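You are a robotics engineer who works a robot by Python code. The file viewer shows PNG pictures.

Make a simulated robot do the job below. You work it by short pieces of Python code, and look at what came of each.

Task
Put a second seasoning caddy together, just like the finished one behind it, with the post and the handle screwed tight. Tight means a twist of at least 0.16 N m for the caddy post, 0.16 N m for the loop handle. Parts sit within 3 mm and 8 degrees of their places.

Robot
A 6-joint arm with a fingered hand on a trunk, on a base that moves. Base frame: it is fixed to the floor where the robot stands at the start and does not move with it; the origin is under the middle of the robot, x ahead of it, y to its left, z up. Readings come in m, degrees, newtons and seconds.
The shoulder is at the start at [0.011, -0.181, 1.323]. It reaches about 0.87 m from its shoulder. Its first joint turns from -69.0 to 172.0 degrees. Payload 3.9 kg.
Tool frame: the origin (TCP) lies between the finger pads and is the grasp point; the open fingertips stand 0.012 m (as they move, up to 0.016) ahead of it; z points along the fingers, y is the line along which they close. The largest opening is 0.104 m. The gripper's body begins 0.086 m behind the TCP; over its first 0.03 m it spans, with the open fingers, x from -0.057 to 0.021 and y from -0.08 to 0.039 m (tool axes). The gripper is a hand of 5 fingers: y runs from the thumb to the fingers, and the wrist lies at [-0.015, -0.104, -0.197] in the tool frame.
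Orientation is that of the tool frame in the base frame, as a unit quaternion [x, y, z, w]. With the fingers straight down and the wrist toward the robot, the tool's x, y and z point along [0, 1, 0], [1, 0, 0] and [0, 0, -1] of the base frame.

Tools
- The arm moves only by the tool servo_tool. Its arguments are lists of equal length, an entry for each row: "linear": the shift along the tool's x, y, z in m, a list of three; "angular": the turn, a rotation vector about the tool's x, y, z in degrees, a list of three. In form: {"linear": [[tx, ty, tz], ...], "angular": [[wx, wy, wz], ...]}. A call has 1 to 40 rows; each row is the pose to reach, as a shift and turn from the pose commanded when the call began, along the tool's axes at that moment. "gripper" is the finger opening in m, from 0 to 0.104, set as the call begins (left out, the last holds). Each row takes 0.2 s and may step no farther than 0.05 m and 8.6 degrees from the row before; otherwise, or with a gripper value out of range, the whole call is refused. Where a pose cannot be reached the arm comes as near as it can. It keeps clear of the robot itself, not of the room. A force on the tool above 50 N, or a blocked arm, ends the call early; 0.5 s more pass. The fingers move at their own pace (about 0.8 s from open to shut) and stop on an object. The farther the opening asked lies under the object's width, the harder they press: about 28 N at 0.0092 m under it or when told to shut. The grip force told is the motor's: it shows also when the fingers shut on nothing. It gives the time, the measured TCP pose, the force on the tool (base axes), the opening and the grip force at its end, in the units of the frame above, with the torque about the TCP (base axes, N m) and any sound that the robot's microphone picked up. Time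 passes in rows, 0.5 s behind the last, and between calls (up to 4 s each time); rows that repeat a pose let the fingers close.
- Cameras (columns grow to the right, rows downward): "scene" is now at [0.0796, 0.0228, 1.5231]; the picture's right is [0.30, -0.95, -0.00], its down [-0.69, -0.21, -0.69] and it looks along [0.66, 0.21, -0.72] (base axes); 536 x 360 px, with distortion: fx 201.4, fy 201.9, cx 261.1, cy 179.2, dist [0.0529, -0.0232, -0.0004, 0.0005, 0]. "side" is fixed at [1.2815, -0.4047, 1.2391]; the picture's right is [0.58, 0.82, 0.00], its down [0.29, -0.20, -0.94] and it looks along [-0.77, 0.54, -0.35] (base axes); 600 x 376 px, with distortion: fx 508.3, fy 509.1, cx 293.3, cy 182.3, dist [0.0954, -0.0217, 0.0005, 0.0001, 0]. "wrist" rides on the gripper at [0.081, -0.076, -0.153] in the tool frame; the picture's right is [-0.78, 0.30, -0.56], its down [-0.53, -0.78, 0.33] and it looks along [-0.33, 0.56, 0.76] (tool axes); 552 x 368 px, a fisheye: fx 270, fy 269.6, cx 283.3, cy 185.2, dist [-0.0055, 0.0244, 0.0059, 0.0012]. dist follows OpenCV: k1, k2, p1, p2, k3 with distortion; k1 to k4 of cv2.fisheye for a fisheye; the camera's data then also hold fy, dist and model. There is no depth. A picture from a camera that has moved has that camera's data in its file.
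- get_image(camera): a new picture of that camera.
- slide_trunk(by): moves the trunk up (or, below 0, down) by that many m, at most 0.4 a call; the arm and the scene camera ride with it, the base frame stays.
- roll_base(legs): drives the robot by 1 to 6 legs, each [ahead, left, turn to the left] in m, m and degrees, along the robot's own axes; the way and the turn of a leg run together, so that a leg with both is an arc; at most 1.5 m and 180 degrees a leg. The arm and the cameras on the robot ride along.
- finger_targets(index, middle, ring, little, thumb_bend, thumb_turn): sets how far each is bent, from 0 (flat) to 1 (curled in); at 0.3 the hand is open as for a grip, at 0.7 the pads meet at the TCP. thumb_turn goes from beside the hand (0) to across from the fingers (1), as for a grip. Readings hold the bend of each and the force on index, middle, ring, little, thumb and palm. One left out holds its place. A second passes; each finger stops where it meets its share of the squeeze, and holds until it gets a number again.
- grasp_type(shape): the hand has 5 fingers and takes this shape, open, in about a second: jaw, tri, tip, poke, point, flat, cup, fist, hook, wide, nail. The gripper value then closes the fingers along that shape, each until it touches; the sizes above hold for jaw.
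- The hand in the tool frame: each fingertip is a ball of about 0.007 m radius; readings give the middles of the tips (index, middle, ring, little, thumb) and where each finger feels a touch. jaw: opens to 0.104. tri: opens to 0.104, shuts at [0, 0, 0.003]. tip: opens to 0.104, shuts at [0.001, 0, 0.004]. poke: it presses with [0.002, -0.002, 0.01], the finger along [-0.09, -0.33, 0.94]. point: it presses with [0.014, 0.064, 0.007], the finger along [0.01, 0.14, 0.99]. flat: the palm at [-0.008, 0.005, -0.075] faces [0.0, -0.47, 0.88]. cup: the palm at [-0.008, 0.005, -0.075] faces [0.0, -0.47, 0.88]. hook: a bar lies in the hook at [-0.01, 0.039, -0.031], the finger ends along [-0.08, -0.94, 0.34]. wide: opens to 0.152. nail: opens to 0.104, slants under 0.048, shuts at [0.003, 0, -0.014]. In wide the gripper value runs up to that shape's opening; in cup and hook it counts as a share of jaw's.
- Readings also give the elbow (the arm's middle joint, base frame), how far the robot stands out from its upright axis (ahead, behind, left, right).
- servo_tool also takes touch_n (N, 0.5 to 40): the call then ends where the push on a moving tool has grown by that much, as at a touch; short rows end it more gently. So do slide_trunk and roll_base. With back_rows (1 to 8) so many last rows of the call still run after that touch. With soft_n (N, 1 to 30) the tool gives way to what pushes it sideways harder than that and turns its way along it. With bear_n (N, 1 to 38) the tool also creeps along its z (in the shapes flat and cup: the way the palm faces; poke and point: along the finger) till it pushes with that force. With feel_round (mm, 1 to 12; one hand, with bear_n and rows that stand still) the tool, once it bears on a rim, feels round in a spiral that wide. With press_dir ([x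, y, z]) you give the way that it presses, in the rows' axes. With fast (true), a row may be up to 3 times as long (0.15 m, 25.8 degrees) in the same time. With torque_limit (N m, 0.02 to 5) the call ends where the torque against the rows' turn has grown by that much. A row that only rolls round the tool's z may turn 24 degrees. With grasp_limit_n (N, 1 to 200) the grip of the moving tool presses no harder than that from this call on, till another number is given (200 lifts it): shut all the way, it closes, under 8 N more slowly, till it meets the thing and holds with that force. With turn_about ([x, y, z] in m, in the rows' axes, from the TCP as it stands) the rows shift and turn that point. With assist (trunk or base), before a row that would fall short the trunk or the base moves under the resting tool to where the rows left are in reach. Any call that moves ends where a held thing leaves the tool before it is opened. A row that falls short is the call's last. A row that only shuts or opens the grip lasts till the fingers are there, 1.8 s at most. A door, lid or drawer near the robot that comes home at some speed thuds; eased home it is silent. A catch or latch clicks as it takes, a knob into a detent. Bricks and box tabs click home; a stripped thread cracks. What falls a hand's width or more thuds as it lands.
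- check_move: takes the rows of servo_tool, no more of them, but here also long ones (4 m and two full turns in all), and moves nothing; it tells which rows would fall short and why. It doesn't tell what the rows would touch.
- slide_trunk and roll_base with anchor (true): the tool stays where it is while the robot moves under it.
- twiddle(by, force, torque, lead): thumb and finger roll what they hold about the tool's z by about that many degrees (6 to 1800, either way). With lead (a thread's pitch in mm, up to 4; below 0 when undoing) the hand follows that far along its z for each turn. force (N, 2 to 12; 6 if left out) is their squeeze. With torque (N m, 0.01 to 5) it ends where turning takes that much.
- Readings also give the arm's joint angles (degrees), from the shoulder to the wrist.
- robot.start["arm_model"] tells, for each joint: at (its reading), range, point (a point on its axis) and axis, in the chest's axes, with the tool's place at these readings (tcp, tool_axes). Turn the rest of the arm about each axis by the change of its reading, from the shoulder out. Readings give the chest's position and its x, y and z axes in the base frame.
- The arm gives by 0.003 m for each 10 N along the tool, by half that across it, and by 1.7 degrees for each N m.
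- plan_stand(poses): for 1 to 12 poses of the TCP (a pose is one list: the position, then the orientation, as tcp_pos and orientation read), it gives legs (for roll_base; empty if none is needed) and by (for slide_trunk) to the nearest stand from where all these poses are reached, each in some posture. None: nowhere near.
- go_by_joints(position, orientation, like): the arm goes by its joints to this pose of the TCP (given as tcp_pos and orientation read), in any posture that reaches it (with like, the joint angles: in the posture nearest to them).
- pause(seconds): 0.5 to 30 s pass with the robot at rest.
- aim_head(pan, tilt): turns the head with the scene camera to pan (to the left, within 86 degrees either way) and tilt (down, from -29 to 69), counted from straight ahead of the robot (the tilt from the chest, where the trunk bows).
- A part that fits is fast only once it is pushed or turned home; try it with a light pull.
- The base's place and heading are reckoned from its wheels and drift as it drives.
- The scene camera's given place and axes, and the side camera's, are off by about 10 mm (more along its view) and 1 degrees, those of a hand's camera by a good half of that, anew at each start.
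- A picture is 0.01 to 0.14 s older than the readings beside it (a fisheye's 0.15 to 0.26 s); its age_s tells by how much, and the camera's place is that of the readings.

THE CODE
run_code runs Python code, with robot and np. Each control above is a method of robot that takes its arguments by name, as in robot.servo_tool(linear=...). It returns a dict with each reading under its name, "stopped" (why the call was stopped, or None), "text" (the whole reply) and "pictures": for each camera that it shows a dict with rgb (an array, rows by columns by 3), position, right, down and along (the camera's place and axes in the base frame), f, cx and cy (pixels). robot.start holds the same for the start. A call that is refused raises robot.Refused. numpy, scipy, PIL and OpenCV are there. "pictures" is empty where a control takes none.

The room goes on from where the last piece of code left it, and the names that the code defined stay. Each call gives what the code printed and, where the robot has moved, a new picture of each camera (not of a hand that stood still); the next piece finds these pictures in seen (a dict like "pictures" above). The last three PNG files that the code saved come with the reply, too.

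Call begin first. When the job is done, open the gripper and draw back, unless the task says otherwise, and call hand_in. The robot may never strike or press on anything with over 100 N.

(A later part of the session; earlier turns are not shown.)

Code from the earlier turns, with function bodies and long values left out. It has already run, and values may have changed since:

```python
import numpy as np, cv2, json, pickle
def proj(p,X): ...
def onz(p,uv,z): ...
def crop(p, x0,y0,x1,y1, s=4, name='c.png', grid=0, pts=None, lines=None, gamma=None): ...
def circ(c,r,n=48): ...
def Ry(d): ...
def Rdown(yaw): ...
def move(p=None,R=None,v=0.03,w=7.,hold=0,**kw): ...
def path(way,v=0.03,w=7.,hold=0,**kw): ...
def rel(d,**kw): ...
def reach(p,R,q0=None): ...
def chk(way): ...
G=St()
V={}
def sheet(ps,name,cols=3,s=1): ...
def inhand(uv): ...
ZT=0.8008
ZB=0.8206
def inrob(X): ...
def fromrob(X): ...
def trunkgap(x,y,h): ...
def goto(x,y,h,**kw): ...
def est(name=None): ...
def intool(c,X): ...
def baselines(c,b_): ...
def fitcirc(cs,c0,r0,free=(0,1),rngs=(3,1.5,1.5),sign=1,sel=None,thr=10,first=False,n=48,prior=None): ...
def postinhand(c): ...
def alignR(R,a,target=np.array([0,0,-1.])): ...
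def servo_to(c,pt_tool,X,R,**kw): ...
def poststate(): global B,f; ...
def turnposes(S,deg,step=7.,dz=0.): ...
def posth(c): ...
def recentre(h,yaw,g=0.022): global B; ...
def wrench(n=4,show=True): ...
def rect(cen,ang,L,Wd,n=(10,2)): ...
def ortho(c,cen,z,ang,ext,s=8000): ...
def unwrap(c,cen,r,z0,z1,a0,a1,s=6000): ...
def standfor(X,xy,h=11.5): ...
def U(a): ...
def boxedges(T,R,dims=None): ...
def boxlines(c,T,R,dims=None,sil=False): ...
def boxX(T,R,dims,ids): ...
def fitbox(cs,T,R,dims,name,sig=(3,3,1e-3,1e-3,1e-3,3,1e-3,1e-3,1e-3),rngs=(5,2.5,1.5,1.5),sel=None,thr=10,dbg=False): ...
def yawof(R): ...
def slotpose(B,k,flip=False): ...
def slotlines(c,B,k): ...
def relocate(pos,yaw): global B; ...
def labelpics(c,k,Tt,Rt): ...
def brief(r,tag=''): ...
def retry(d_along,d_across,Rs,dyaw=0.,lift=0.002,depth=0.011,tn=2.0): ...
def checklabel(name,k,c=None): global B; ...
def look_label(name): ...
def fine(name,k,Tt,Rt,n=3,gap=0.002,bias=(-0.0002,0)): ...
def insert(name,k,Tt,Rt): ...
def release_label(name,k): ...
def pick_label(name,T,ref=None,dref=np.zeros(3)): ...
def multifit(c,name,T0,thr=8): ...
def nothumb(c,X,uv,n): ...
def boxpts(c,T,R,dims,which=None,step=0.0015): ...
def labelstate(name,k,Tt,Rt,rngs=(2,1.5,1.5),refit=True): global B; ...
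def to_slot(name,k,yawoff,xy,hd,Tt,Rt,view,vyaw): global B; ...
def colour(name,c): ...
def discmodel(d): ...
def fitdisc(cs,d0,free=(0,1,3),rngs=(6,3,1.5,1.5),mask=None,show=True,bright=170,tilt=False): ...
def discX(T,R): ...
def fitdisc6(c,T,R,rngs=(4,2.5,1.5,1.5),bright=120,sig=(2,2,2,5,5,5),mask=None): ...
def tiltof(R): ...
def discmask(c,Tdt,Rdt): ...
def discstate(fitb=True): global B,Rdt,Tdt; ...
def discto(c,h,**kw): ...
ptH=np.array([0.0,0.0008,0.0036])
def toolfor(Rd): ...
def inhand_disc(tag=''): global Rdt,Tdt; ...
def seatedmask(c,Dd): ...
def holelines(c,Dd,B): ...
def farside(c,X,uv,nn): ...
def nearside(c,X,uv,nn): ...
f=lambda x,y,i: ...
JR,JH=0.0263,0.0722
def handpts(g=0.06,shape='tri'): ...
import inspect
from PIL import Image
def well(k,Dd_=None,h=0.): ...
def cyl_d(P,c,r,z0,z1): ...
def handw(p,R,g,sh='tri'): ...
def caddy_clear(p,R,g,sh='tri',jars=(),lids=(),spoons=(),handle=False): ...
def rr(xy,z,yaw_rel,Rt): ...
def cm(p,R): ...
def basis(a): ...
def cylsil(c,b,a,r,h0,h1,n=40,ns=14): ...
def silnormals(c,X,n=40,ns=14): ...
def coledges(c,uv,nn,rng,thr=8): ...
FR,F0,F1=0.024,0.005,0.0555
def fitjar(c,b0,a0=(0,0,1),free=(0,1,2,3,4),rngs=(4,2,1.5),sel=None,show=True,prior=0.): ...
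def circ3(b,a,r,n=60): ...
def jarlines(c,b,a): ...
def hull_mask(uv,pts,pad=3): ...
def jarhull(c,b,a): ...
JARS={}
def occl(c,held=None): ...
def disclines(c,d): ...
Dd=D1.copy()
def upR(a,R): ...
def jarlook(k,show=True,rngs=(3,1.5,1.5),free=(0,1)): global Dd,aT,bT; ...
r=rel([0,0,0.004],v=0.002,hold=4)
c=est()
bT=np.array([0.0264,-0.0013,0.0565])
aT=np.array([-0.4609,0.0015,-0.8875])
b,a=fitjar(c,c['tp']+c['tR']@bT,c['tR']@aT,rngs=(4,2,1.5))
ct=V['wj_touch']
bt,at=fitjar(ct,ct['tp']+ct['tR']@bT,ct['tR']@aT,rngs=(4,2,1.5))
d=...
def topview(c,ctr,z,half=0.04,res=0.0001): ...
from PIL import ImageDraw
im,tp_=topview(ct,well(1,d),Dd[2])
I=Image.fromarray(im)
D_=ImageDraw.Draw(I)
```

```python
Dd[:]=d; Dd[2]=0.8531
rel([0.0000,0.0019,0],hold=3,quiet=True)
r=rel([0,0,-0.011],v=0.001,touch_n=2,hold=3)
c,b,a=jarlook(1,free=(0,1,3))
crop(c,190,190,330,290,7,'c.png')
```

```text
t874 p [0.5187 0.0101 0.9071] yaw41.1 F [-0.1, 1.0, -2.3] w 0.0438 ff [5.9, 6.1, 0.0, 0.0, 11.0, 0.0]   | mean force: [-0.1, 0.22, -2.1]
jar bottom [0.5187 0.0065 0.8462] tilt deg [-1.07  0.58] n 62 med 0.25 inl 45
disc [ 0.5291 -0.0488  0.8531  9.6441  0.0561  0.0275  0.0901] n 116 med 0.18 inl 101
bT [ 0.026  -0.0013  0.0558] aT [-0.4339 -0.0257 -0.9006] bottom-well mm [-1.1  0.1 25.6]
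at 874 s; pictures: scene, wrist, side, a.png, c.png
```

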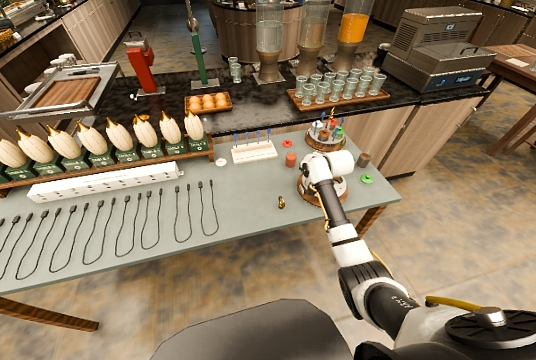

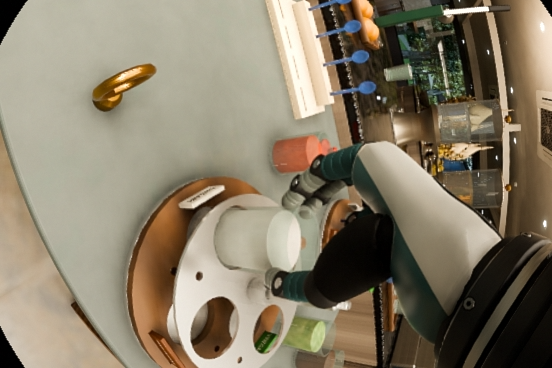

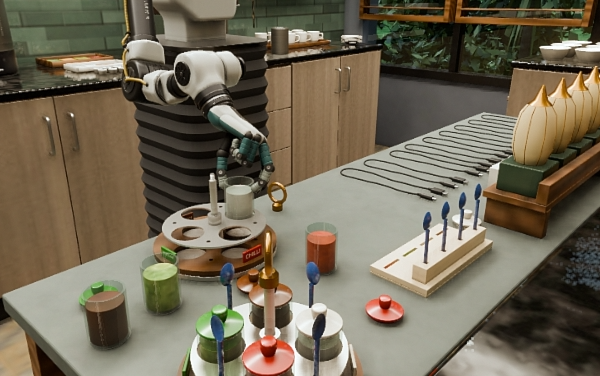

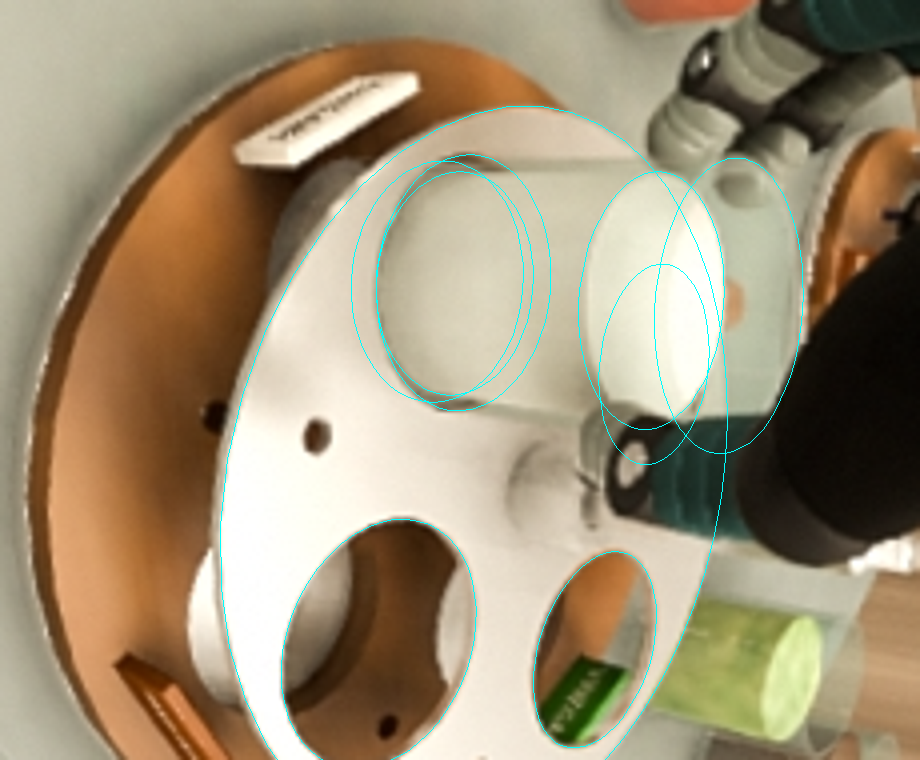

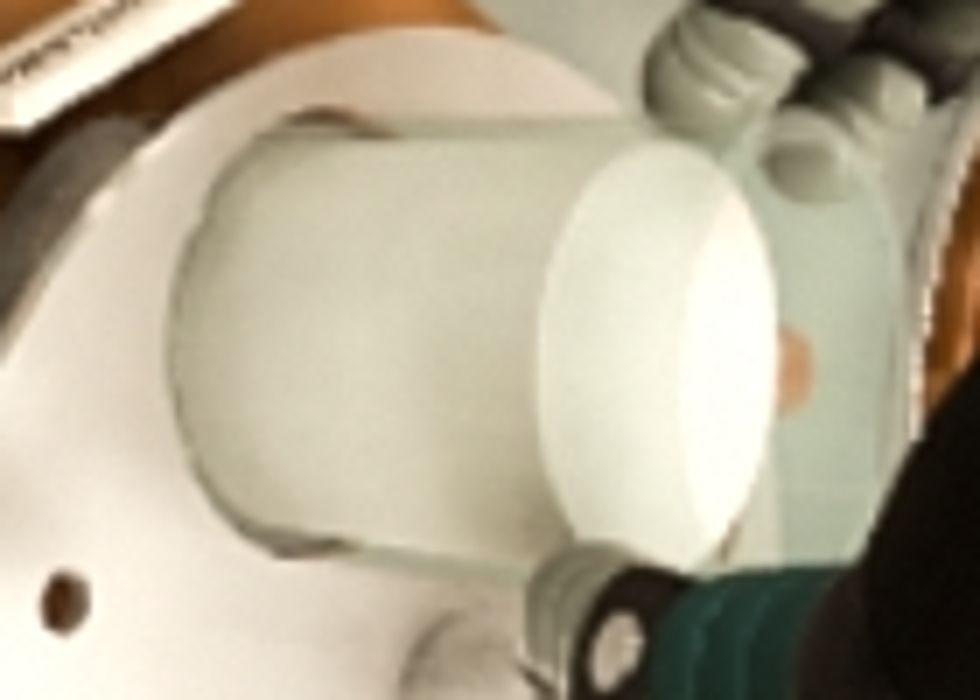

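```python
V['wj_in']=c
def darkblob(c,X,z,r=0.003,half=0.007):
    im,tp_=topview(c,X,z,half,0.0001); g=im.astype(float).sum(2); n=g.shape[0]
    lo,hi=np.percentile(g,3),np.percentile(g,70); m=g<(lo+hi)/2
    import cv2
    k,lab,st,ce=cv2.connectedComponentsWithStats(m.astype(np.uint8)); 
    j=1+int(np.argmin(np.hypot(*(ce[1:]-n/2).T)+1000*(st[1:,4]<200)))
    cx,cy=ce[j]+0.5; return np.array([X[0]+half-cy*1e-4,X[1]+half-cx*1e-4,z]),np.sqrt(st[j,4]/np.pi)*0.1,im
def polar(X,ctr=None):
    d=np.array(X[:2])-(Dd[:2] if ctr is None else ctr[:2]); return round(float(np.hypot(*d))*1000,1),round(float(np.degrees(np.arctan2(d[1],d[0]))%360),2)
ims=[]
for cc in (V['wj_up'],c):
    d=fitdisc(cc,Dd,free=(0,1,3),rngs=(3,1.5,1.5),mask=occl(cc,jarhull(cc,cc['tp']+cc['tR']@bT,cc['tR']@aT)),bright=120)
    for ang,z in ((135,ZB),(135,Dd[2]),(225,ZB),(225,Dd[2])):
        X,r_,im=darkblob(cc,np.r_[d[:2]+0.07*U(10.5+ang)[:2],z],z); print(ang,round(z,3),polar(X,d),r_.round(2)); ims.append(im)
sheet(ims,'a.png',4,2)
```

```text
disc [ 0.5303 -0.0486  0.8531 10.1655  0.0561  0.0275  0.0901] n 136 med 0.15 inl 123
135 0.821 (73.2, 145.73) 5.73
135 0.853 (70.7, 145.0) 3.23
225 0.821 (70.2, 236.56) 3.52
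225 0.853 (71.0, 235.33) 3.2
disc [ 0.5291 -0.0488  0.8531  9.6298  0.0561  0.0275  0.0901] n 114 med 0.19 inl 100
135 0.821 (72.4, 145.6) 6.22
135 0.853 (70.9, 144.76) 3.26
225 0.821 (70.1, 236.39) 3.4
225 0.853 (70.7, 234.87) 3.02
at 874 s; pictures: a.png
```

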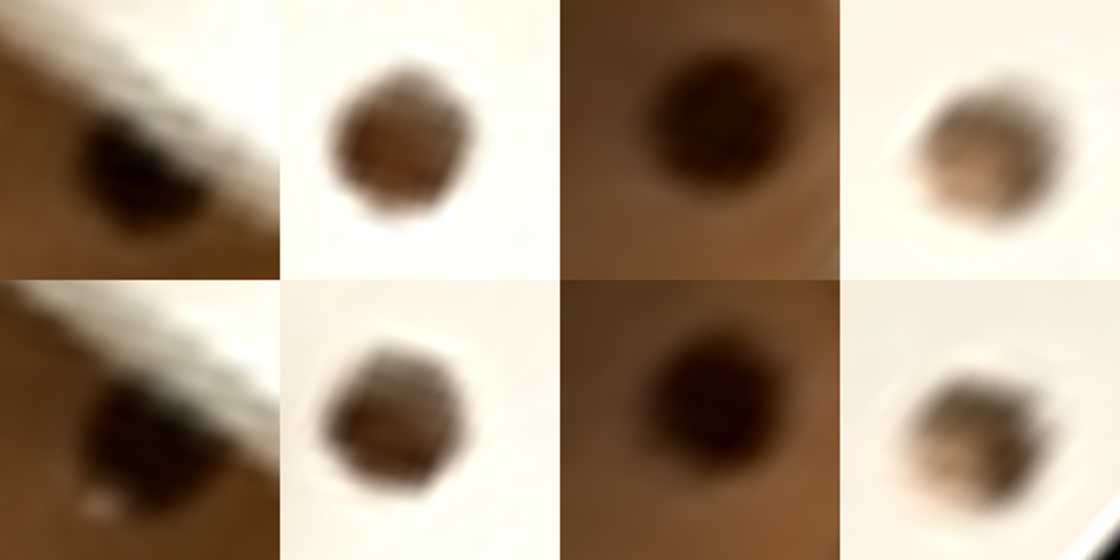

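```python
r=rel(0.0018*U(191.4),v=0.0006,hold=4)
def relyaw(cc,angs=(225,)):
    d=fitdisc(cc,Dd,free=(0,1,3),rngs=(3,1.5,1.5),mask=occl(cc,jarhull(cc,cc['tp']+cc['tR']@bT,cc['tR']@aT)),bright=120)
    for ang in angs:
        Xb,r_,im=darkblob(cc,np.r_[d[:2]+0.07*U(11+ang)[:2],ZB],ZB); Xd,r2,im=darkblob(cc,np.r_[d[:2]+0.07*U(d[3]+ang)[:2],d[2]],d[2])
        print(ang,'base',polar(Xb,d),'disc',polar(Xd,d))
    return d
c=est(); Dd=relyaw(c); print(((c['tp']+c['tR']@bT-well(1))*1000).round(1))
crop(c,190,190,330,290,7,'c.png')
```

```text
t876 p [0.5189 0.0091 0.9079] yaw41.1 F [0.6, 0.9, -2.0] w 0.0443 ff [6.0, 6.7, 0.0, 0.0, 11.4, 0.0]   | mean force: [0.02, 0.29, -1.45]
disc [ 0.5307 -0.0498  0.8531 10.5172  0.0561  0.0275  0.0901] n 113 med 0.19 inl 98
225 base (70.1, 236.55) disc (71.1, 236.09)
[-2.3  0.8 26.4]
at 876 s; pictures: scene, wrist, side, c.png
```

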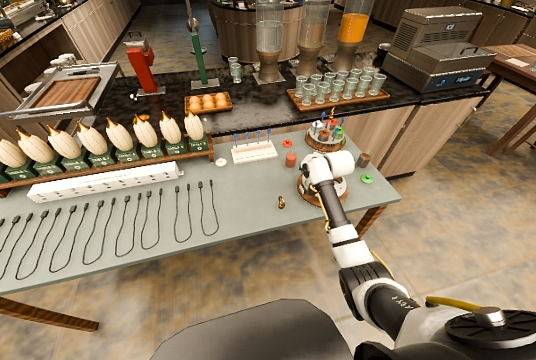

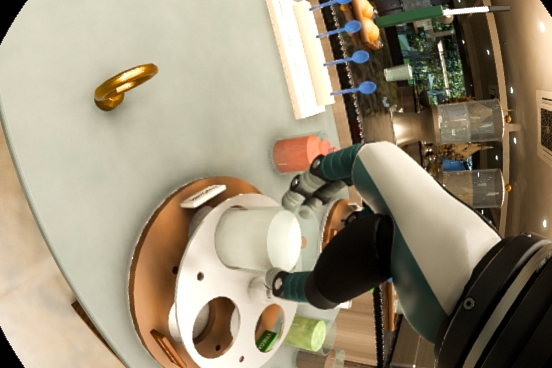

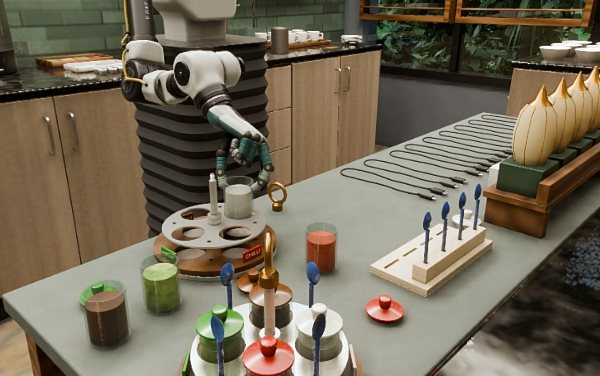

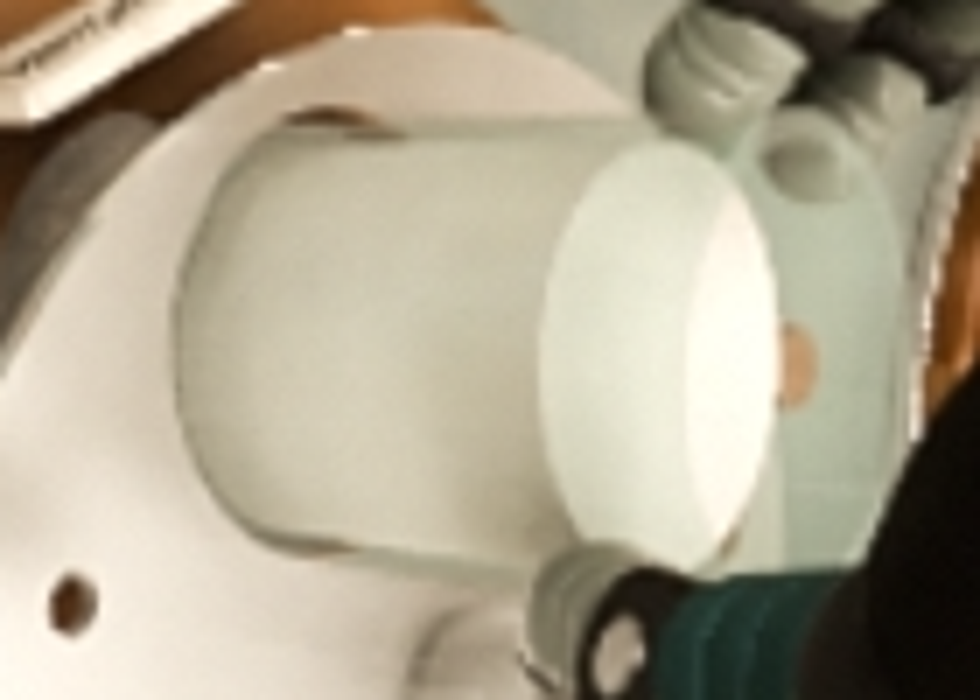

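```python
r=rel(0.0006*U(191.4),v=0.0006,hold=3,quiet=True)
r=rel(-0.0014*U(191.4)+[0,-0.0003,0],v=0.0006,hold=3,quiet=True)
z0=G.p[2]
r=rel([0,0,-0.022],v=0.002,touch_n=2.5,hold=1)
if r['stopped'] is None: r=rel([0,0,-0.016],v=0.0008,touch_n=2.2,hold=1)
r=move(hold=3)
c=est(); Dd=relyaw(c); print('bottom rel well',((c['tp']+c['tR']@bT-well(1))*1000).round(1))
crop(c,130,160,340,340,5,'c.png')
```

```text
t881 p [0.5196 0.0099 0.8851] yaw41.1 F [-0.2, 0.5, -1.3] w 0.0443 ff [5.9, 6.6, 0.0, 0.1, 11.5, 0.0]  
!! err 0.0038 0.0
 t885 p [0.5177 0.0099 0.8727] yaw41.1 F [-0.6, -1.3, -0.8] w 0.0453 ff [5.7, 6.3, 0.0, 0.0, 11.8, 0.0] STOP:stopped in row 20: the force on the tool changed by as much  
 t886 p [0.5178 0.0101 0.8727] yaw41.1 F [-0.5, -0.9, 0.2] w 0.0453 ff [5.5, 6.3, 0.0, 0.1, 12.0, 0.0]   | mean force: [-0.83, -0.59, 0.04]
disc [ 0.5295 -0.0487  0.8531 10.1631  0.0561  0.0275  0.0901] n 73 med 0.20 inl 70
Traceback (most recent call last):
  File "code102", line 7, in <module>
    c=est(); Dd=relyaw(c); print('bottom rel well',((c['tp']+c['tR']@bT-well(1))*1000).round(1))
                ~~~~~~^^^
  File "code101", line 5, in relyaw
    Xb,r_,im=darkblob(cc,np.r_[d[:2]+0.07*U(11+ang)[:2],ZB],ZB); Xd,r2,im=darkblob(cc,np.r_[d[:2]+0.07*U(d[3]+ang)[:2],d[2]],d[2])
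                                                                          ~~~~~~~~^^^^^^^^^^^^^^^^^^^^^^^^^^^^^^^^^^^^^^^^^^^^^^^^
  File "code100", line 7, in darkblob
    j=1+int(np.argmin(np.hypot(*(ce[1:]-n/2).T)+1000*(st[1:,4]<200)))
            ~~~~~~~~~^^^^^^^^^^^^^^^^^^^^^^^^^^^^^^^^^^^^^^^^^^^^^^^
ValueError: attempt to get argmin of an empty sequence
at 886 s; pictures: scene, wrist, side
```

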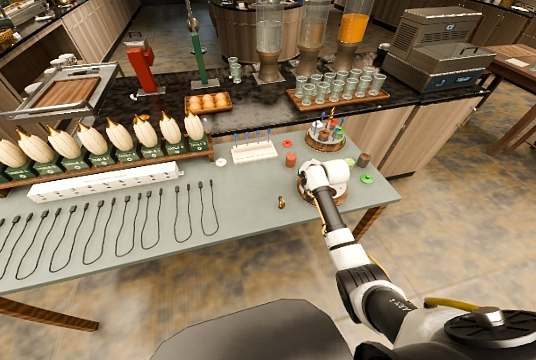

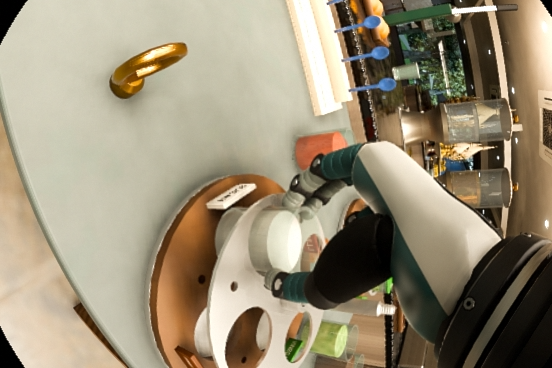

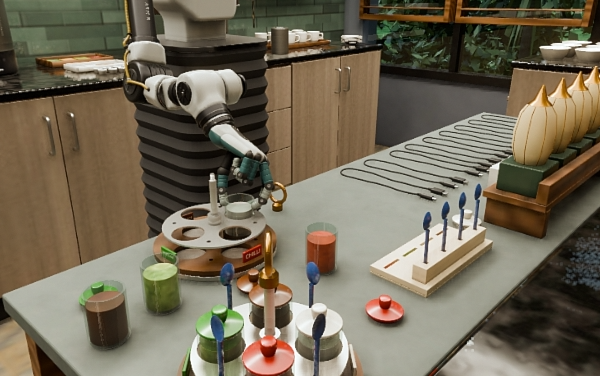

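```python
r=move(gripper=0.054,hold=5)
r=move(gripper=0.068,hold=4,quiet=True)
r=rel([0,0,0.035],v=0.005,touch_n=3)
r=rel([0,0,0.05],v=0.012,hold=4)
JARS[1]=0.064
c=est()
Dd=fitdisc(c,Dd,free=(0,1,3),rngs=(3,1.5,1.5),mask=occl(c),bright=120)
x,q=fitcirc(c,well(1,h=-0.009+F1),FR,free=(0,1,2),rngs=(3,1.5,1.5),sel=lambda c,X,uv,nn:~inhand(uv)); print((x[:3]-well(1))*1000,q)
for ang in (135,225):
    Xb,r_,im=darkblob(c,np.r_[Dd[:2]+0.07*U(11+ang)[:2],ZB],ZB); Xd,r2,im=darkblob(c,np.r_[Dd[:2]+0.07*U(Dd[3]+ang)[:2],Dd[2]],Dd[2]); print(ang,polar(Xb),polar(Xd))
crop(c,100,160,320,368,4,'c.png',lines=[proj(c,circ(x[:3],FR))])
```

```text
t888 p [0.5179 0.0101 0.8727] yaw41.1 F [-0.3, 0.9, 0.7] w 0.0538 ff [0.0, 0.0, 0.0, 0.0, 0.2, 0.0]   | mean force: [-0.19, -0.13, 0.0]
 t892 p [0.5205 0.0081 0.9081] yaw41.1 F [0.4, -0.4, 0.3] w 0.0676 ff [0.0, 0.0, 0.0, 0.0, 0.0, 0.1]  
 t893 p [0.518  0.0092 0.9573] yaw41.1 F [0.0, -0.1, -0.3] w 0.0676 ff [0.1, 0.0, 0.0, 0.0, 0.1, 0.0]   | mean force: [-0.19, 0.12, 0.1]
disc [ 0.5293 -0.0494  0.8531 10.3903  0.0561  0.0275  0.0901] n 169 med 0.21 inl 137
[-1.3073  0.205  47.1473] (48, 42, 0.14)
135 (74.6, 146.04) (70.5, 145.27)
225 (67.5, 234.86) (70.8, 235.6)
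at 893 s; pictures: scene, wrist, side, c.png
```

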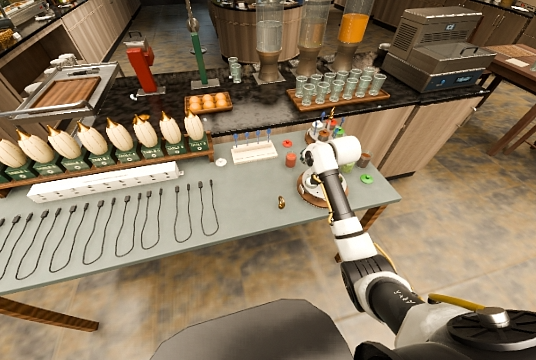

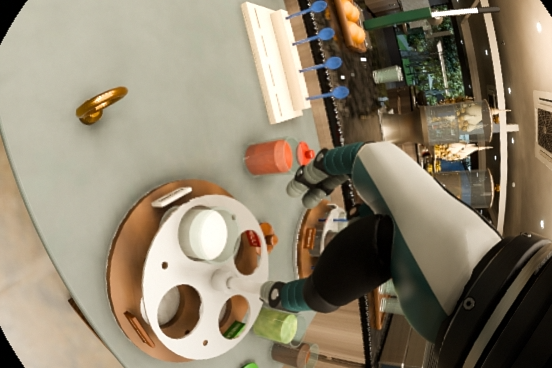

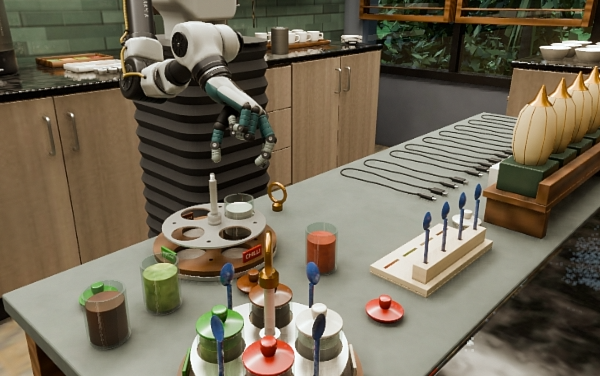

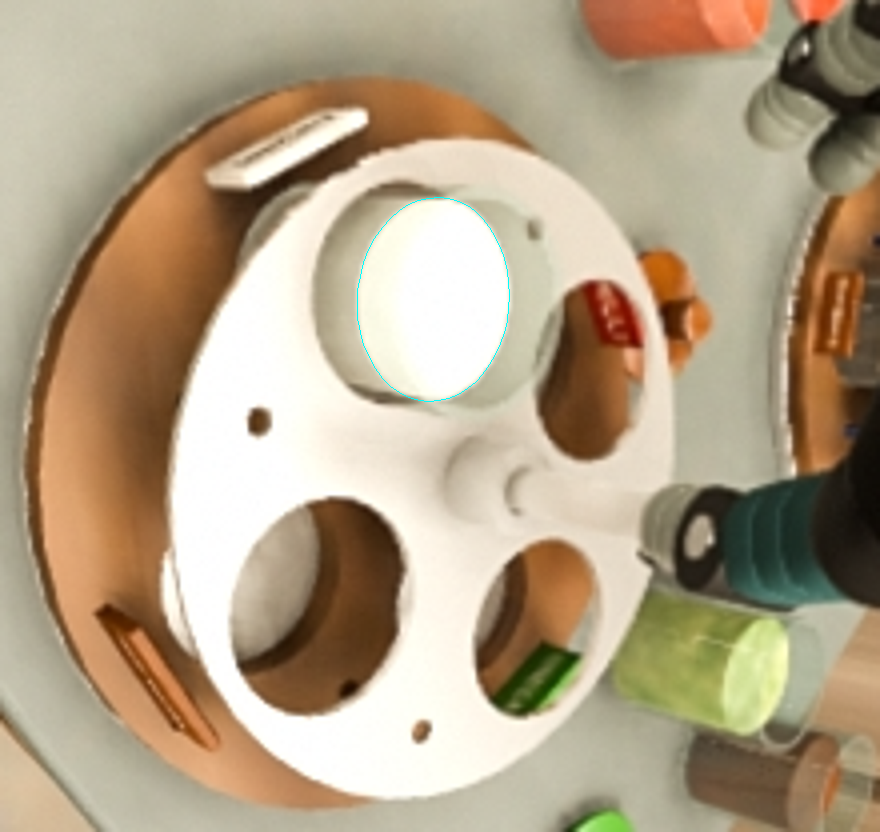

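```python
print('far well')
for t in (0,-10,-20):
  for yaw in (56,71,86,101,116):
    R=Rdown(yaw)@Ry(t); p=well(0,h=0.051)-R@ptH
    print(t,yaw,caddy_clear(p,R,0.066,jars=(1,)))
for t in (0,-10,-20):
  for yr in (90,75,60,45):
    print(t,'yawrel',yr,[ (xy,)+tuple(np.round(rr(xy,0.87,yr,Ry(t))[1:],1).tolist()) for xy in [(0.45,-0.33),(0.5,-0.3),(0.5,-0.4),(0.56,-0.3),(0.56,-0.4),(0.62,-0.3)]])
```

```text
far well
0 56 {'post': 19, 'disc': 10, 'hub': 19, 'j1': 46}
0 71 {'post': 29, 'disc': 10, 'hub': 30, 'j1': 35}
0 86 {'post': 38, 'disc': 10, 'hub': 40, 'j1': 24}
0 101 {'post': 34, 'disc': 10, 'hub': 41, 'j1': 12}
0 116 {'post': 30, 'disc': 10, 'hub': 31, 'j1': 2}
-10 56 {'post': 5, 'disc': 8, 'hub': 19, 'j1': 46}
-10 71 {'post': 15, 'disc': 8, 'hub': 30, 'j1': 33}
-10 86 {'post': 23, 'disc': 8, 'hub': 40, 'j1': 21}
-10 101 {'post': 19, 'disc': 8, 'hub': 41, 'j1': 9}
-10 116 {'post': 14, 'disc': 8, 'hub': 31, 'j1': 0}
-20 56 {'post': -9, 'disc': 7, 'hub': 19, 'j1': 41}
-20 71 {'post': 2, 'disc': 7, 'hub': 29, 'j1': 28}
-20 86 {'post': 9, 'disc': 7, 'hub': 39, 'j1': 16}
-20 101 {'post': 5, 'disc': 7, 'hub': 41, 'j1': 5}
-20 116 {'post': -1, 'disc': 7, 'hub': 32, 'j1': -2}
0 yawrel 90 [((0.45, -0.33), 0.1, 12.0), ((0.5, -0.3), 0.0, 13.0), ((0.5, -0.4), 2.3, 18.0), ((0.56, -0.3), 12.8, 22.0), ((0.56, -0.4), 57.8, 15.0), ((0.62, -0.3), 64.3, 23.0)]
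0 yawrel 75 [((0.45, -0.33), 0.0, 22.0), ((0.5, -0.3), 0.0, 20.0), ((0.5, -0.4), 0.0, 21.0), ((0.56, -0.3), 0.0, 26.0), ((0.56, -0.4), 35.9, 24.0), ((0.62, -0.3), 39.5, 14.0)]
0 yawrel 60 [((0.45, -0.33), 0.1, 32.0), ((0.5, -0.3), 0.0, 29.0), ((0.5, -0.4), 0.0, 29.0), ((0.56, -0.3), 0.1, 31.0), ((0.56, -0.4), 2.9, 18.0), ((0.62, -0.3), 17.8, 12.0)]
0 yawrel 45 [((0.45, -0.33), 0.0, 41.0), ((0.5, -0.3), 0.0, 36.0), ((0.5, -0.4), 0.0, 39.0), ((0.56, -0.3), 0.0, 38.0), ((0.56, -0.4), 0.0, 39.0), ((0.62, -0.3), 0.0, 38.0)]
-10 yawrel 90 [((0.45, -0.33), 0.0, 21.0), ((0.5, -0.3), 0.0, 19.0), ((0.5, -0.4), 0.0, 19.0), ((0.56, -0.3), 0.0, 23.0), ((0.56, -0.4), 27.5, 21.0), ((0.62, -0.3), 36.7, 24.0)]
-10 yawrel 75 [((0.45, -0.33), 0.0, 32.0), ((0.5, -0.3), 0.1, 28.0), ((0.5, -0.4), 0.1, 29.0), ((0.56, -0.3), 0.0, 30.0), ((0.56, -0.4), 0.0, 27.0), ((0.62, -0.3), 7.1, 24.0)]
-10 yawrel 60 [((0.45, -0.33), 0.0, 41.0), ((0.5, -0.3), 0.0, 36.0), ((0.5, -0.4), 0.0, 39.0), ((0.56, -0.3), 0.0, 37.0), ((0.56, -0.4), 0.0, 38.0), ((0.62, -0.3), 0.0, 38.0)]
-10 yawrel 45 [((0.45, -0.33), 0.0, 41.0), ((0.5, -0.3), 0.0, 42.0), ((0.5, -0.4), 0.0, 47.0), ((0.56, -0.3), 0.0, 40.0), ((0.56, -0.4), 0.0, 45.0), ((0.62, -0.3), 0.0, 37.0)]
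-20 yawrel 90 [((0.45, -0.33), 0.0, 33.0), ((0.5, -0.3), 0.0, 28.0), ((0.5, -0.4), 0.0, 28.0), ((0.56, -0.3), 0.0, 28.0), ((0.56, -0.4), 0.0, 26.0), ((0.62, -0.3), 5.0, 13.0)]
-20 yawrel 75 [((0.45, -0.33), 0.1, 44.0), ((0.5, -0.3), 0.0, 38.0), ((0.5, -0.4), 0.0, 39.0), ((0.56, -0.3), 0.1, 37.0), ((0.56, -0.4), 0.1, 37.0), ((0.62, -0.3), 0.0, 39.0)]
-20 yawrel 60 [((0.45, -0.33), 0.0, 39.0), ((0.5, -0.3), 0.0, 44.0), ((0.5, -0.4), 0.0, 49.0), ((0.56, -0.3), 0.0, 41.0), ((0.56, -0.4), 0.1, 46.0), ((0.62, -0.3), 0.0, 38.0)]
-20 yawrel 45 [((0.45, -0.33), 0.0, 36.0), ((0.5, -0.3), 0.0, 41.0), ((0.5, -0.4), 0.0, 53.0), ((0.56, -0.3), 0.0, 37.0), ((0.56, -0.4), 0.0, 50.0), ((0.62, -0.3), 0.0, 35.0)]
at 893 s; pictures: none, as the robot has not moved
```

```python
JRd,a_=fitjar(c,[0.717,0.046,ZT],free=(0,1),rngs=(8,4,2,1.5))
path([(G.p*[1,1,0]+[0,0,1.04],G.R),(fromrob([0.52,-0.3,1.04]),Rdown(50))],v=0.025,gripper=0.075)
st=standfor(well(0),(0.485,-0.35)); print(st,trunkgap(*st))
goto(*st)
RJ=Rdown(50); pre=JRd+[0,0,JH+0.06]; print(inrob(JRd),reach(JRd+[0,0,0.06],RJ)[1:],cm(pre,RJ))
r=path([(np.r_[pre[:2],1.04],RJ),(pre,RJ)],v=0.02,hold=4)
c=est(); JRd,a_=fitjar(c,JRd,free=(0,1),rngs=(10,5,2,1.5),sel=lambda uv,X:~inhand(uv))
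crop(c,0,0,552,368,2,'a.png',lines=jarlines(c,JRd,a_))
```

```text
jar bottom [0.7075 0.0536 0.8008] tilt deg [0. 0.] n 31 med 0.52 inl 14
 t896 p [0.4667 0.0599 1.0404] yaw50.1 F [-0.6, -0.6, 0.1] w 0.0749 ff [0.0, 0.0, 0.0, 0.0, 0.1, 0.1]  
(np.float64(0.03937802429654835), np.float64(0.20699739319561167), 11.5) 0.1545696620938177
roll t897 p [0.6112 0.0146 1.039 ] yaw50.1 F [-0.6, -0.5, -0.3] w 0.0749 ff [0.1, 0.0, 0.1, 0.0, 0.1, 0.1]  
  base [0.0424, 0.2065, 11.6] q [27.8, 28.2, 0.0, 104.6, 50.4, -96.2, -22.7]
[ 0.6207 -0.2835  0.8008] (np.float64(0.1), np.float64(36.0)) every row is in reach
fingertips at the last pose, as now bent (base frame): [[0.727, 0.094, 0.93], [0.741, 0.083, 0.93], [0.72, 0.033, 0.99], [0.728, 0.025, 0.996], [0.677, 0.02, 0.931]]
 t900 p [0.7048 0.0536 0.9325] yaw50.1 F [0.3, -0.6, -0.1] w 0.0749 ff [0.0, 0.0, 0.2, 0.0, 0.0, 0.0]   | mean force: [0.32, 0.22, -0.08]
jar bottom [0.7143 0.0661 0.8008] tilt deg [0. 0.] n 35 med 0.60 inl 13
at 900 s; pictures: scene, wrist, side, a.png
```

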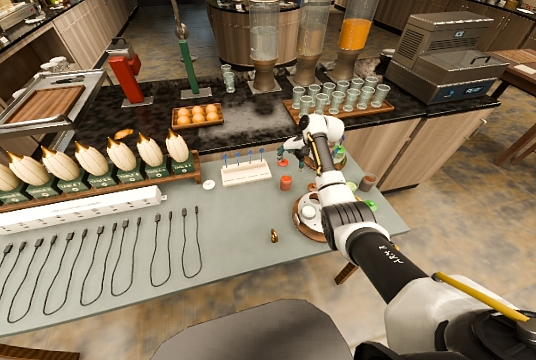

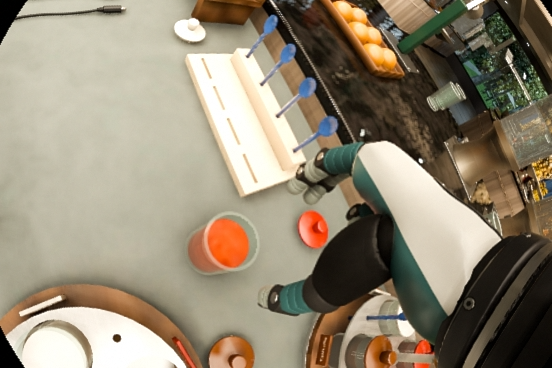

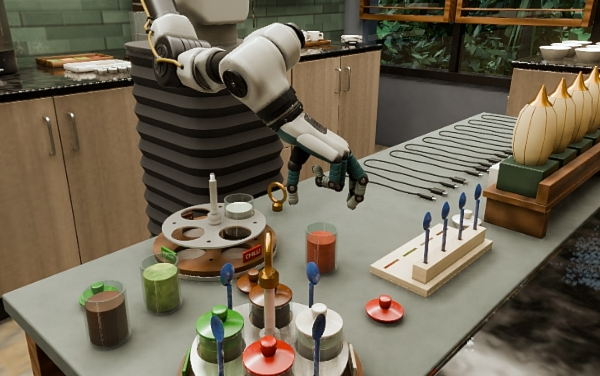

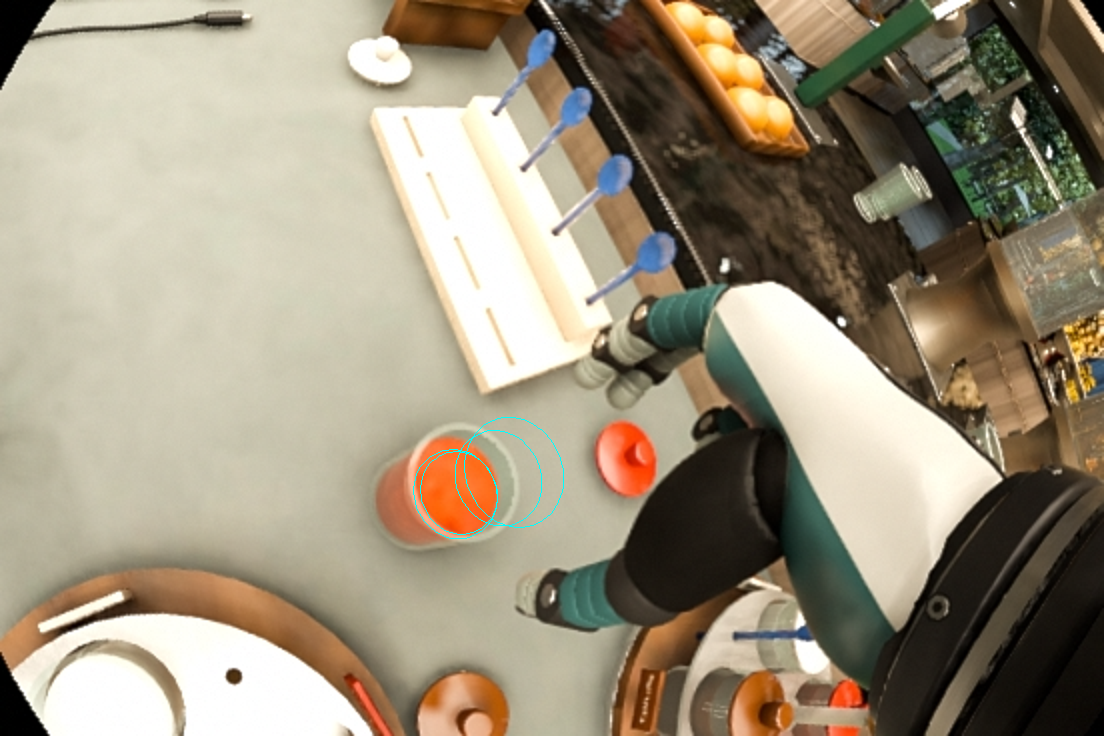

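```python
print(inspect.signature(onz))
X=onz(c,(228,243.5),ZT+F1); print(X)
JRd,a_=fitjar(c,np.r_[X[:2],ZT],free=(0,1),rngs=(4,2,1.5),sel=lambda uv,X:~inhand(uv))
b_,a2=fitjar(c,JRd,free=(0,1,2),rngs=(2,1.5),sel=lambda uv,X:~inhand(uv))
crop(c,170,195,280,290,8,'a.png',lines=jarlines(c,JRd,a_))
LID={}
LID['red']=onz(c,(319,227.5),0.8245); LID['brown']=onz(c,(238.5,362),0.8245); print(LID)
```

```text
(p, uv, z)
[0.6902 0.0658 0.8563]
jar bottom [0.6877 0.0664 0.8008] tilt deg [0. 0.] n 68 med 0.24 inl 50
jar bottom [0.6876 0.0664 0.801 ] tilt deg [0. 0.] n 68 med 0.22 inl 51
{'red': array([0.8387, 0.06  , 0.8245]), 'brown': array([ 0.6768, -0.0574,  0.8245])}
at 900 s; pictures: a.png
```

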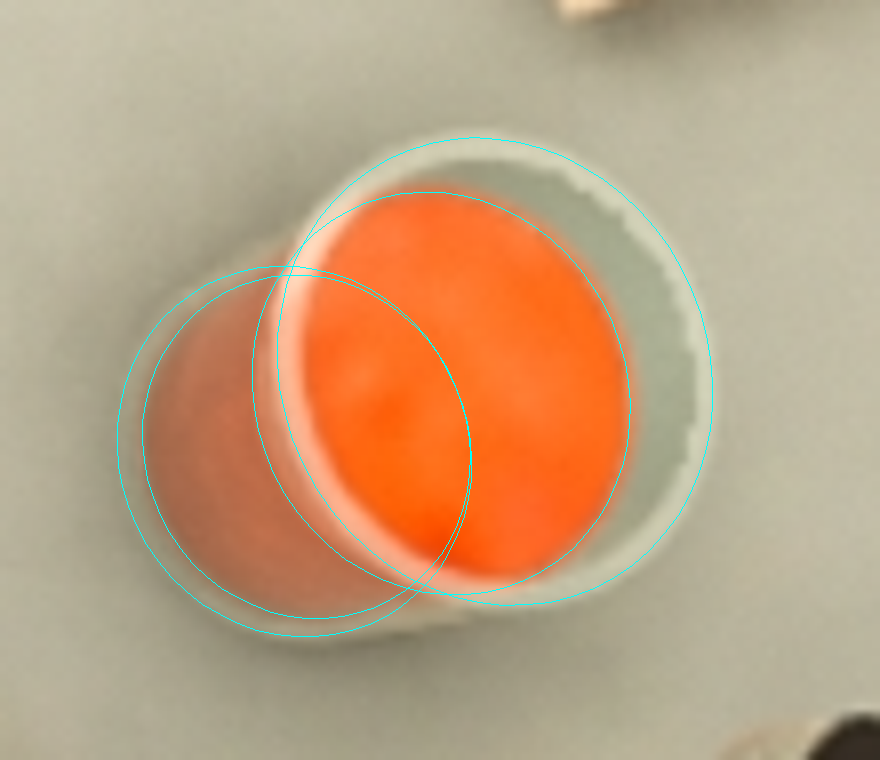

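```python
nh=lambda uv,X:~inhand(uv)
def pickjar(c,J,R,depth=0.013,force=12):
    global bT,aT
    PJ=np.r_[J[:2],ZT+JH-depth]
    r=servo_to(c,ptH,PJ+[0,0,0.03],R,v=0.01,hold=4,gripper=0.072); assert r['stopped'] is None
    c=est(); J,a=fitjar(c,J,free=(0,1),rngs=(4,2,1.5),sel=nh); PJ=np.r_[J[:2],ZT+JH-depth]
    r=servo_to(c,ptH,PJ+[0,0,0.028],R,v=0.005,hold=1)
    r=rel([0,0,-0.028],v=0.004,touch_n=2.5,hold=1,quiet=True); assert r['stopped'] is None, r['stopped']
    r=move(gripper=0.060,hold=4,grasp_limit_n=7,quiet=True)
    c=est(); J,a=fitjar(c,J,free=(0,1),rngs=(3,1.5,1.5),sel=nh); PJ=np.r_[J[:2],ZT+JH-depth]
    e=intool(c,PJ)-ptH; print('offset in tool mm',(e*1000).round(1)); assert np.linalg.norm(e)<0.004
    if np.linalg.norm(e)>0.0007: rel(G.R@e,hold=2,quiet=True)
    r=move(gripper=0.0,hold=6,grasp_limit_n=7,quiet=True)
    r=move(gripper=0.0,hold=4,grasp_limit_n=force)
    c=est(); b,a=fitjar(c,J,free=(0,1),sel=nh); bT=intool(c,b); aT=c['tR'].T@a; print('on table',bT,aT)
    r=rel([0,0,0.015],v=0.003,hold=4)
    c=est(); b,a=fitjar(c,c['tp']+c['tR']@bT,c['tR']@aT,sel=nh,prior=0.1); bT=intool(c,b); aT=c['tR'].T@a; print('lifted',bT,aT)
    uv=proj(c,b); x0=int(uv[0]-60); y0=int(uv[1]-75); crop(c,x0,y0,x0+170,y0+150,5,'a.png',lines=jarlines(c,b,a))
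    return c,b,a
c,b,a=pickjar(c,JRd,RJ)
```

```text
jar bottom [0.6872 0.0669 0.8008] tilt deg [0. 0.] n 54 med 0.28 inl 38
jar bottom [0.6878 0.0663 0.8008] tilt deg [0. 0.] n 43 med 0.24 inl 33
offset in tool mm [0.3 0.2 3.1]
 t911 p [0.6888 0.0643 0.8627] yaw50.1 F [0.0, 0.7, 0.0] w 0.0445 ff [5.3, 6.4, 0.0, 0.0, 11.4, 0.0]   | mean force: [0.09, 0.26, 0.27]
jar bottom [0.6873 0.0646 0.8008] tilt deg [0. 0.] n 43 med 0.24 inl 32
on table [ 0.0006 -0.0008  0.062 ] [ 0.0002 -0.0002 -1.    ]
 t913 p [0.6889 0.0659 0.8768] yaw50.1 F [-0.3, -0.7, -1.7] w 0.0446 ff [5.4, 6.2, 0.0, 0.0, 11.6, 0.1]   | mean force: [-0.43, -0.32, -1.39]
jar bottom [0.689  0.0661 0.8097] tilt deg [-0.53 -0.45] n 43 med 0.12 inl 40
lifted [-0.0003  0.0007  0.0671] [ 0.0031 -0.0139 -0.9999]
at 913 s; pictures: scene, wrist, side, a.png
```

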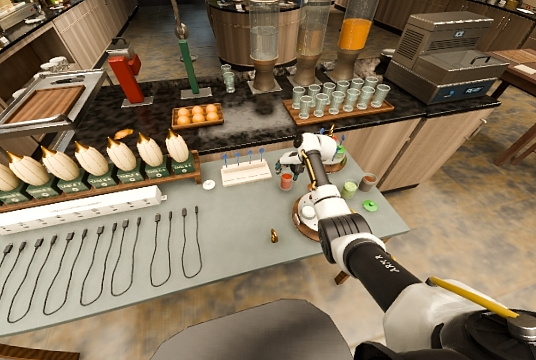

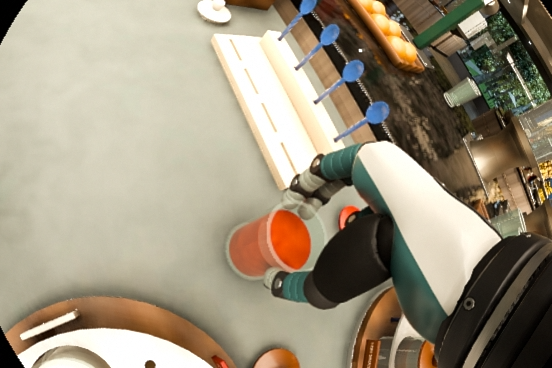

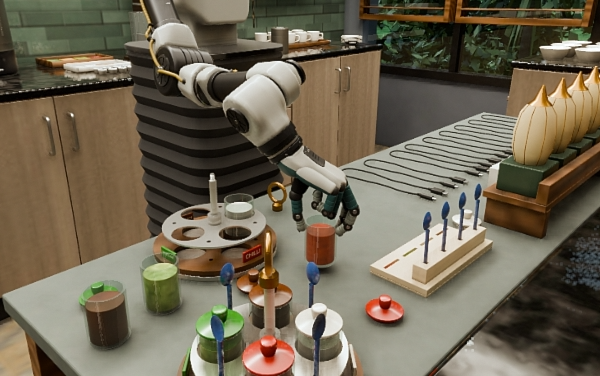

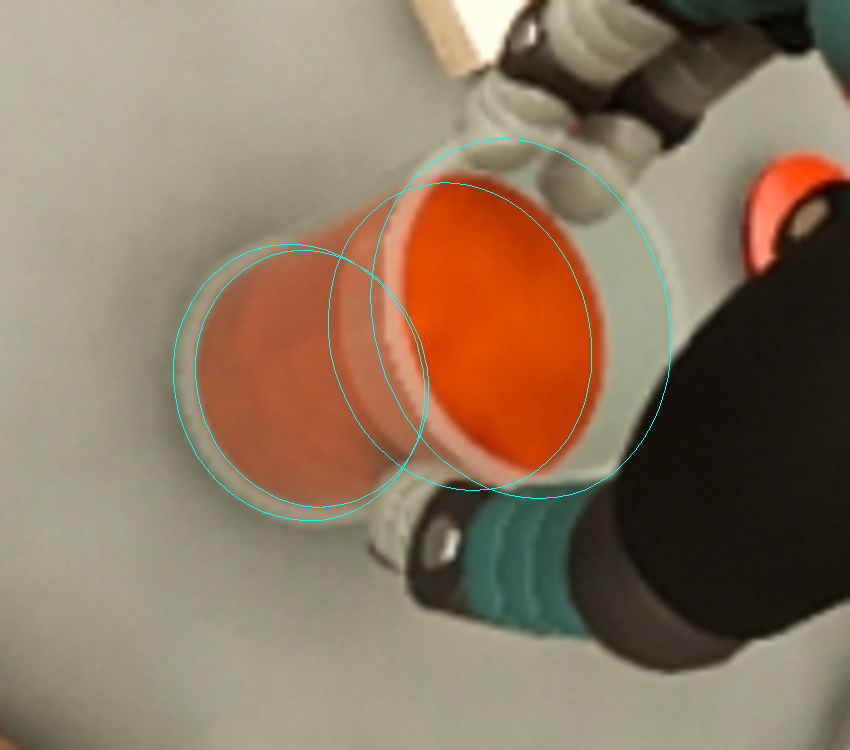

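```python
THP=np.array([(260,268),(275,262),(283,268),(309,266),(316,243),(338,220),(360,210),(420,210),(420,330),(280,305),(260,292)],np.float32)
import cv2
def nth(uv,X=None): return np.array([cv2.pointPolygonTest(THP.reshape(-1,1,2),(float(u),float(v)),False)<0 for u,v in uv])
nh=nth
bT=np.array([0.0006,-0.0008,0.062]); aT=np.array([0,0,-1.])
for fr in ((0,1),(0,1,2),(0,1,2,3,4)):
    b,a=fitjar(c,c['tp']+c['tR']@bT,c['tR']@aT,free=fr,sel=nh); print(intool(c,b),c['tR'].T@a)
crop(c,200,180,350,300,6,'b.png',lines=jarlines(c,b,a))
bT=intool(c,b); aT=c['tR'].T@a
RP=Rdown(72)
tgt=well(0,h=0.075)-RP@bT
way=[(np.r_[G.p[:2],0.99],G.R),(np.r_[tgt[:2]+[0.02,0.004],0.99],RP)]
print(chk(way+[(well(0,h=-0.009)-RP@bT,RP)]))
r=path(way,v=0.012,w=4,hold=4)
c=est(); b,a=fitjar(c,c['tp']+c['tR']@bT,c['tR']@aT,sel=nh); print(intool(c,b),c['tR'].T@a)
Dd=fitdisc(c,Dd,free=(0,1,3),rngs=(8,4,2,1.5),mask=occl(c,jarhull(c,b,a)),bright=120)
crop(c,60,150,360,368,3,'a.png',lines=jarlines(c,b,a)+disclines(c,Dd))
```

```text
jar bottom [0.6869 0.0657 0.8148] tilt deg [0.12 0.05] n 52 med 0.21 inl 46
[ 0.001 -0.001  0.062] [-0.  0. -1.]
jar bottom [0.6871 0.0657 0.8145] tilt deg [0.12 0.05] n 52 med 0.22 inl 45
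[ 0.0009 -0.0009  0.0623] [-0.  0. -1.]
jar bottom [0.6871 0.0658 0.8117] tilt deg [4.45 0.41] n 52 med 0.13 inl 49
[ 0.001  -0.0008  0.0651] [-0.0541  0.0533 -0.9971]
(np.float64(0.0), np.float64(18.0), array([ 22.,  31.,   0.,  78.,  62., -86., -64.]))
 t918 p [ 0.6036 -0.0338  0.9923] yaw71.8 F [0.3, -0.4, -1.4] w 0.0446 ff [6.2, 6.1, 0.0, 0.1, 12.1, 0.0]   | mean force: [0.02, 0.2, -1.45]
jar bottom [ 0.6024 -0.0332  0.9276] tilt deg [1.94 0.25] n 52 med 0.17 inl 46
[ 0.0007 -0.0005  0.0639] [-0.029   0.0149 -0.9995]
disc [ 0.5316 -0.0493  0.8531 10.3026  0.0561  0.0275  0.0901] n 159 med 0.26 inl 135
at 918 s; pictures: scene, wrist, side, b.png, a.png
```

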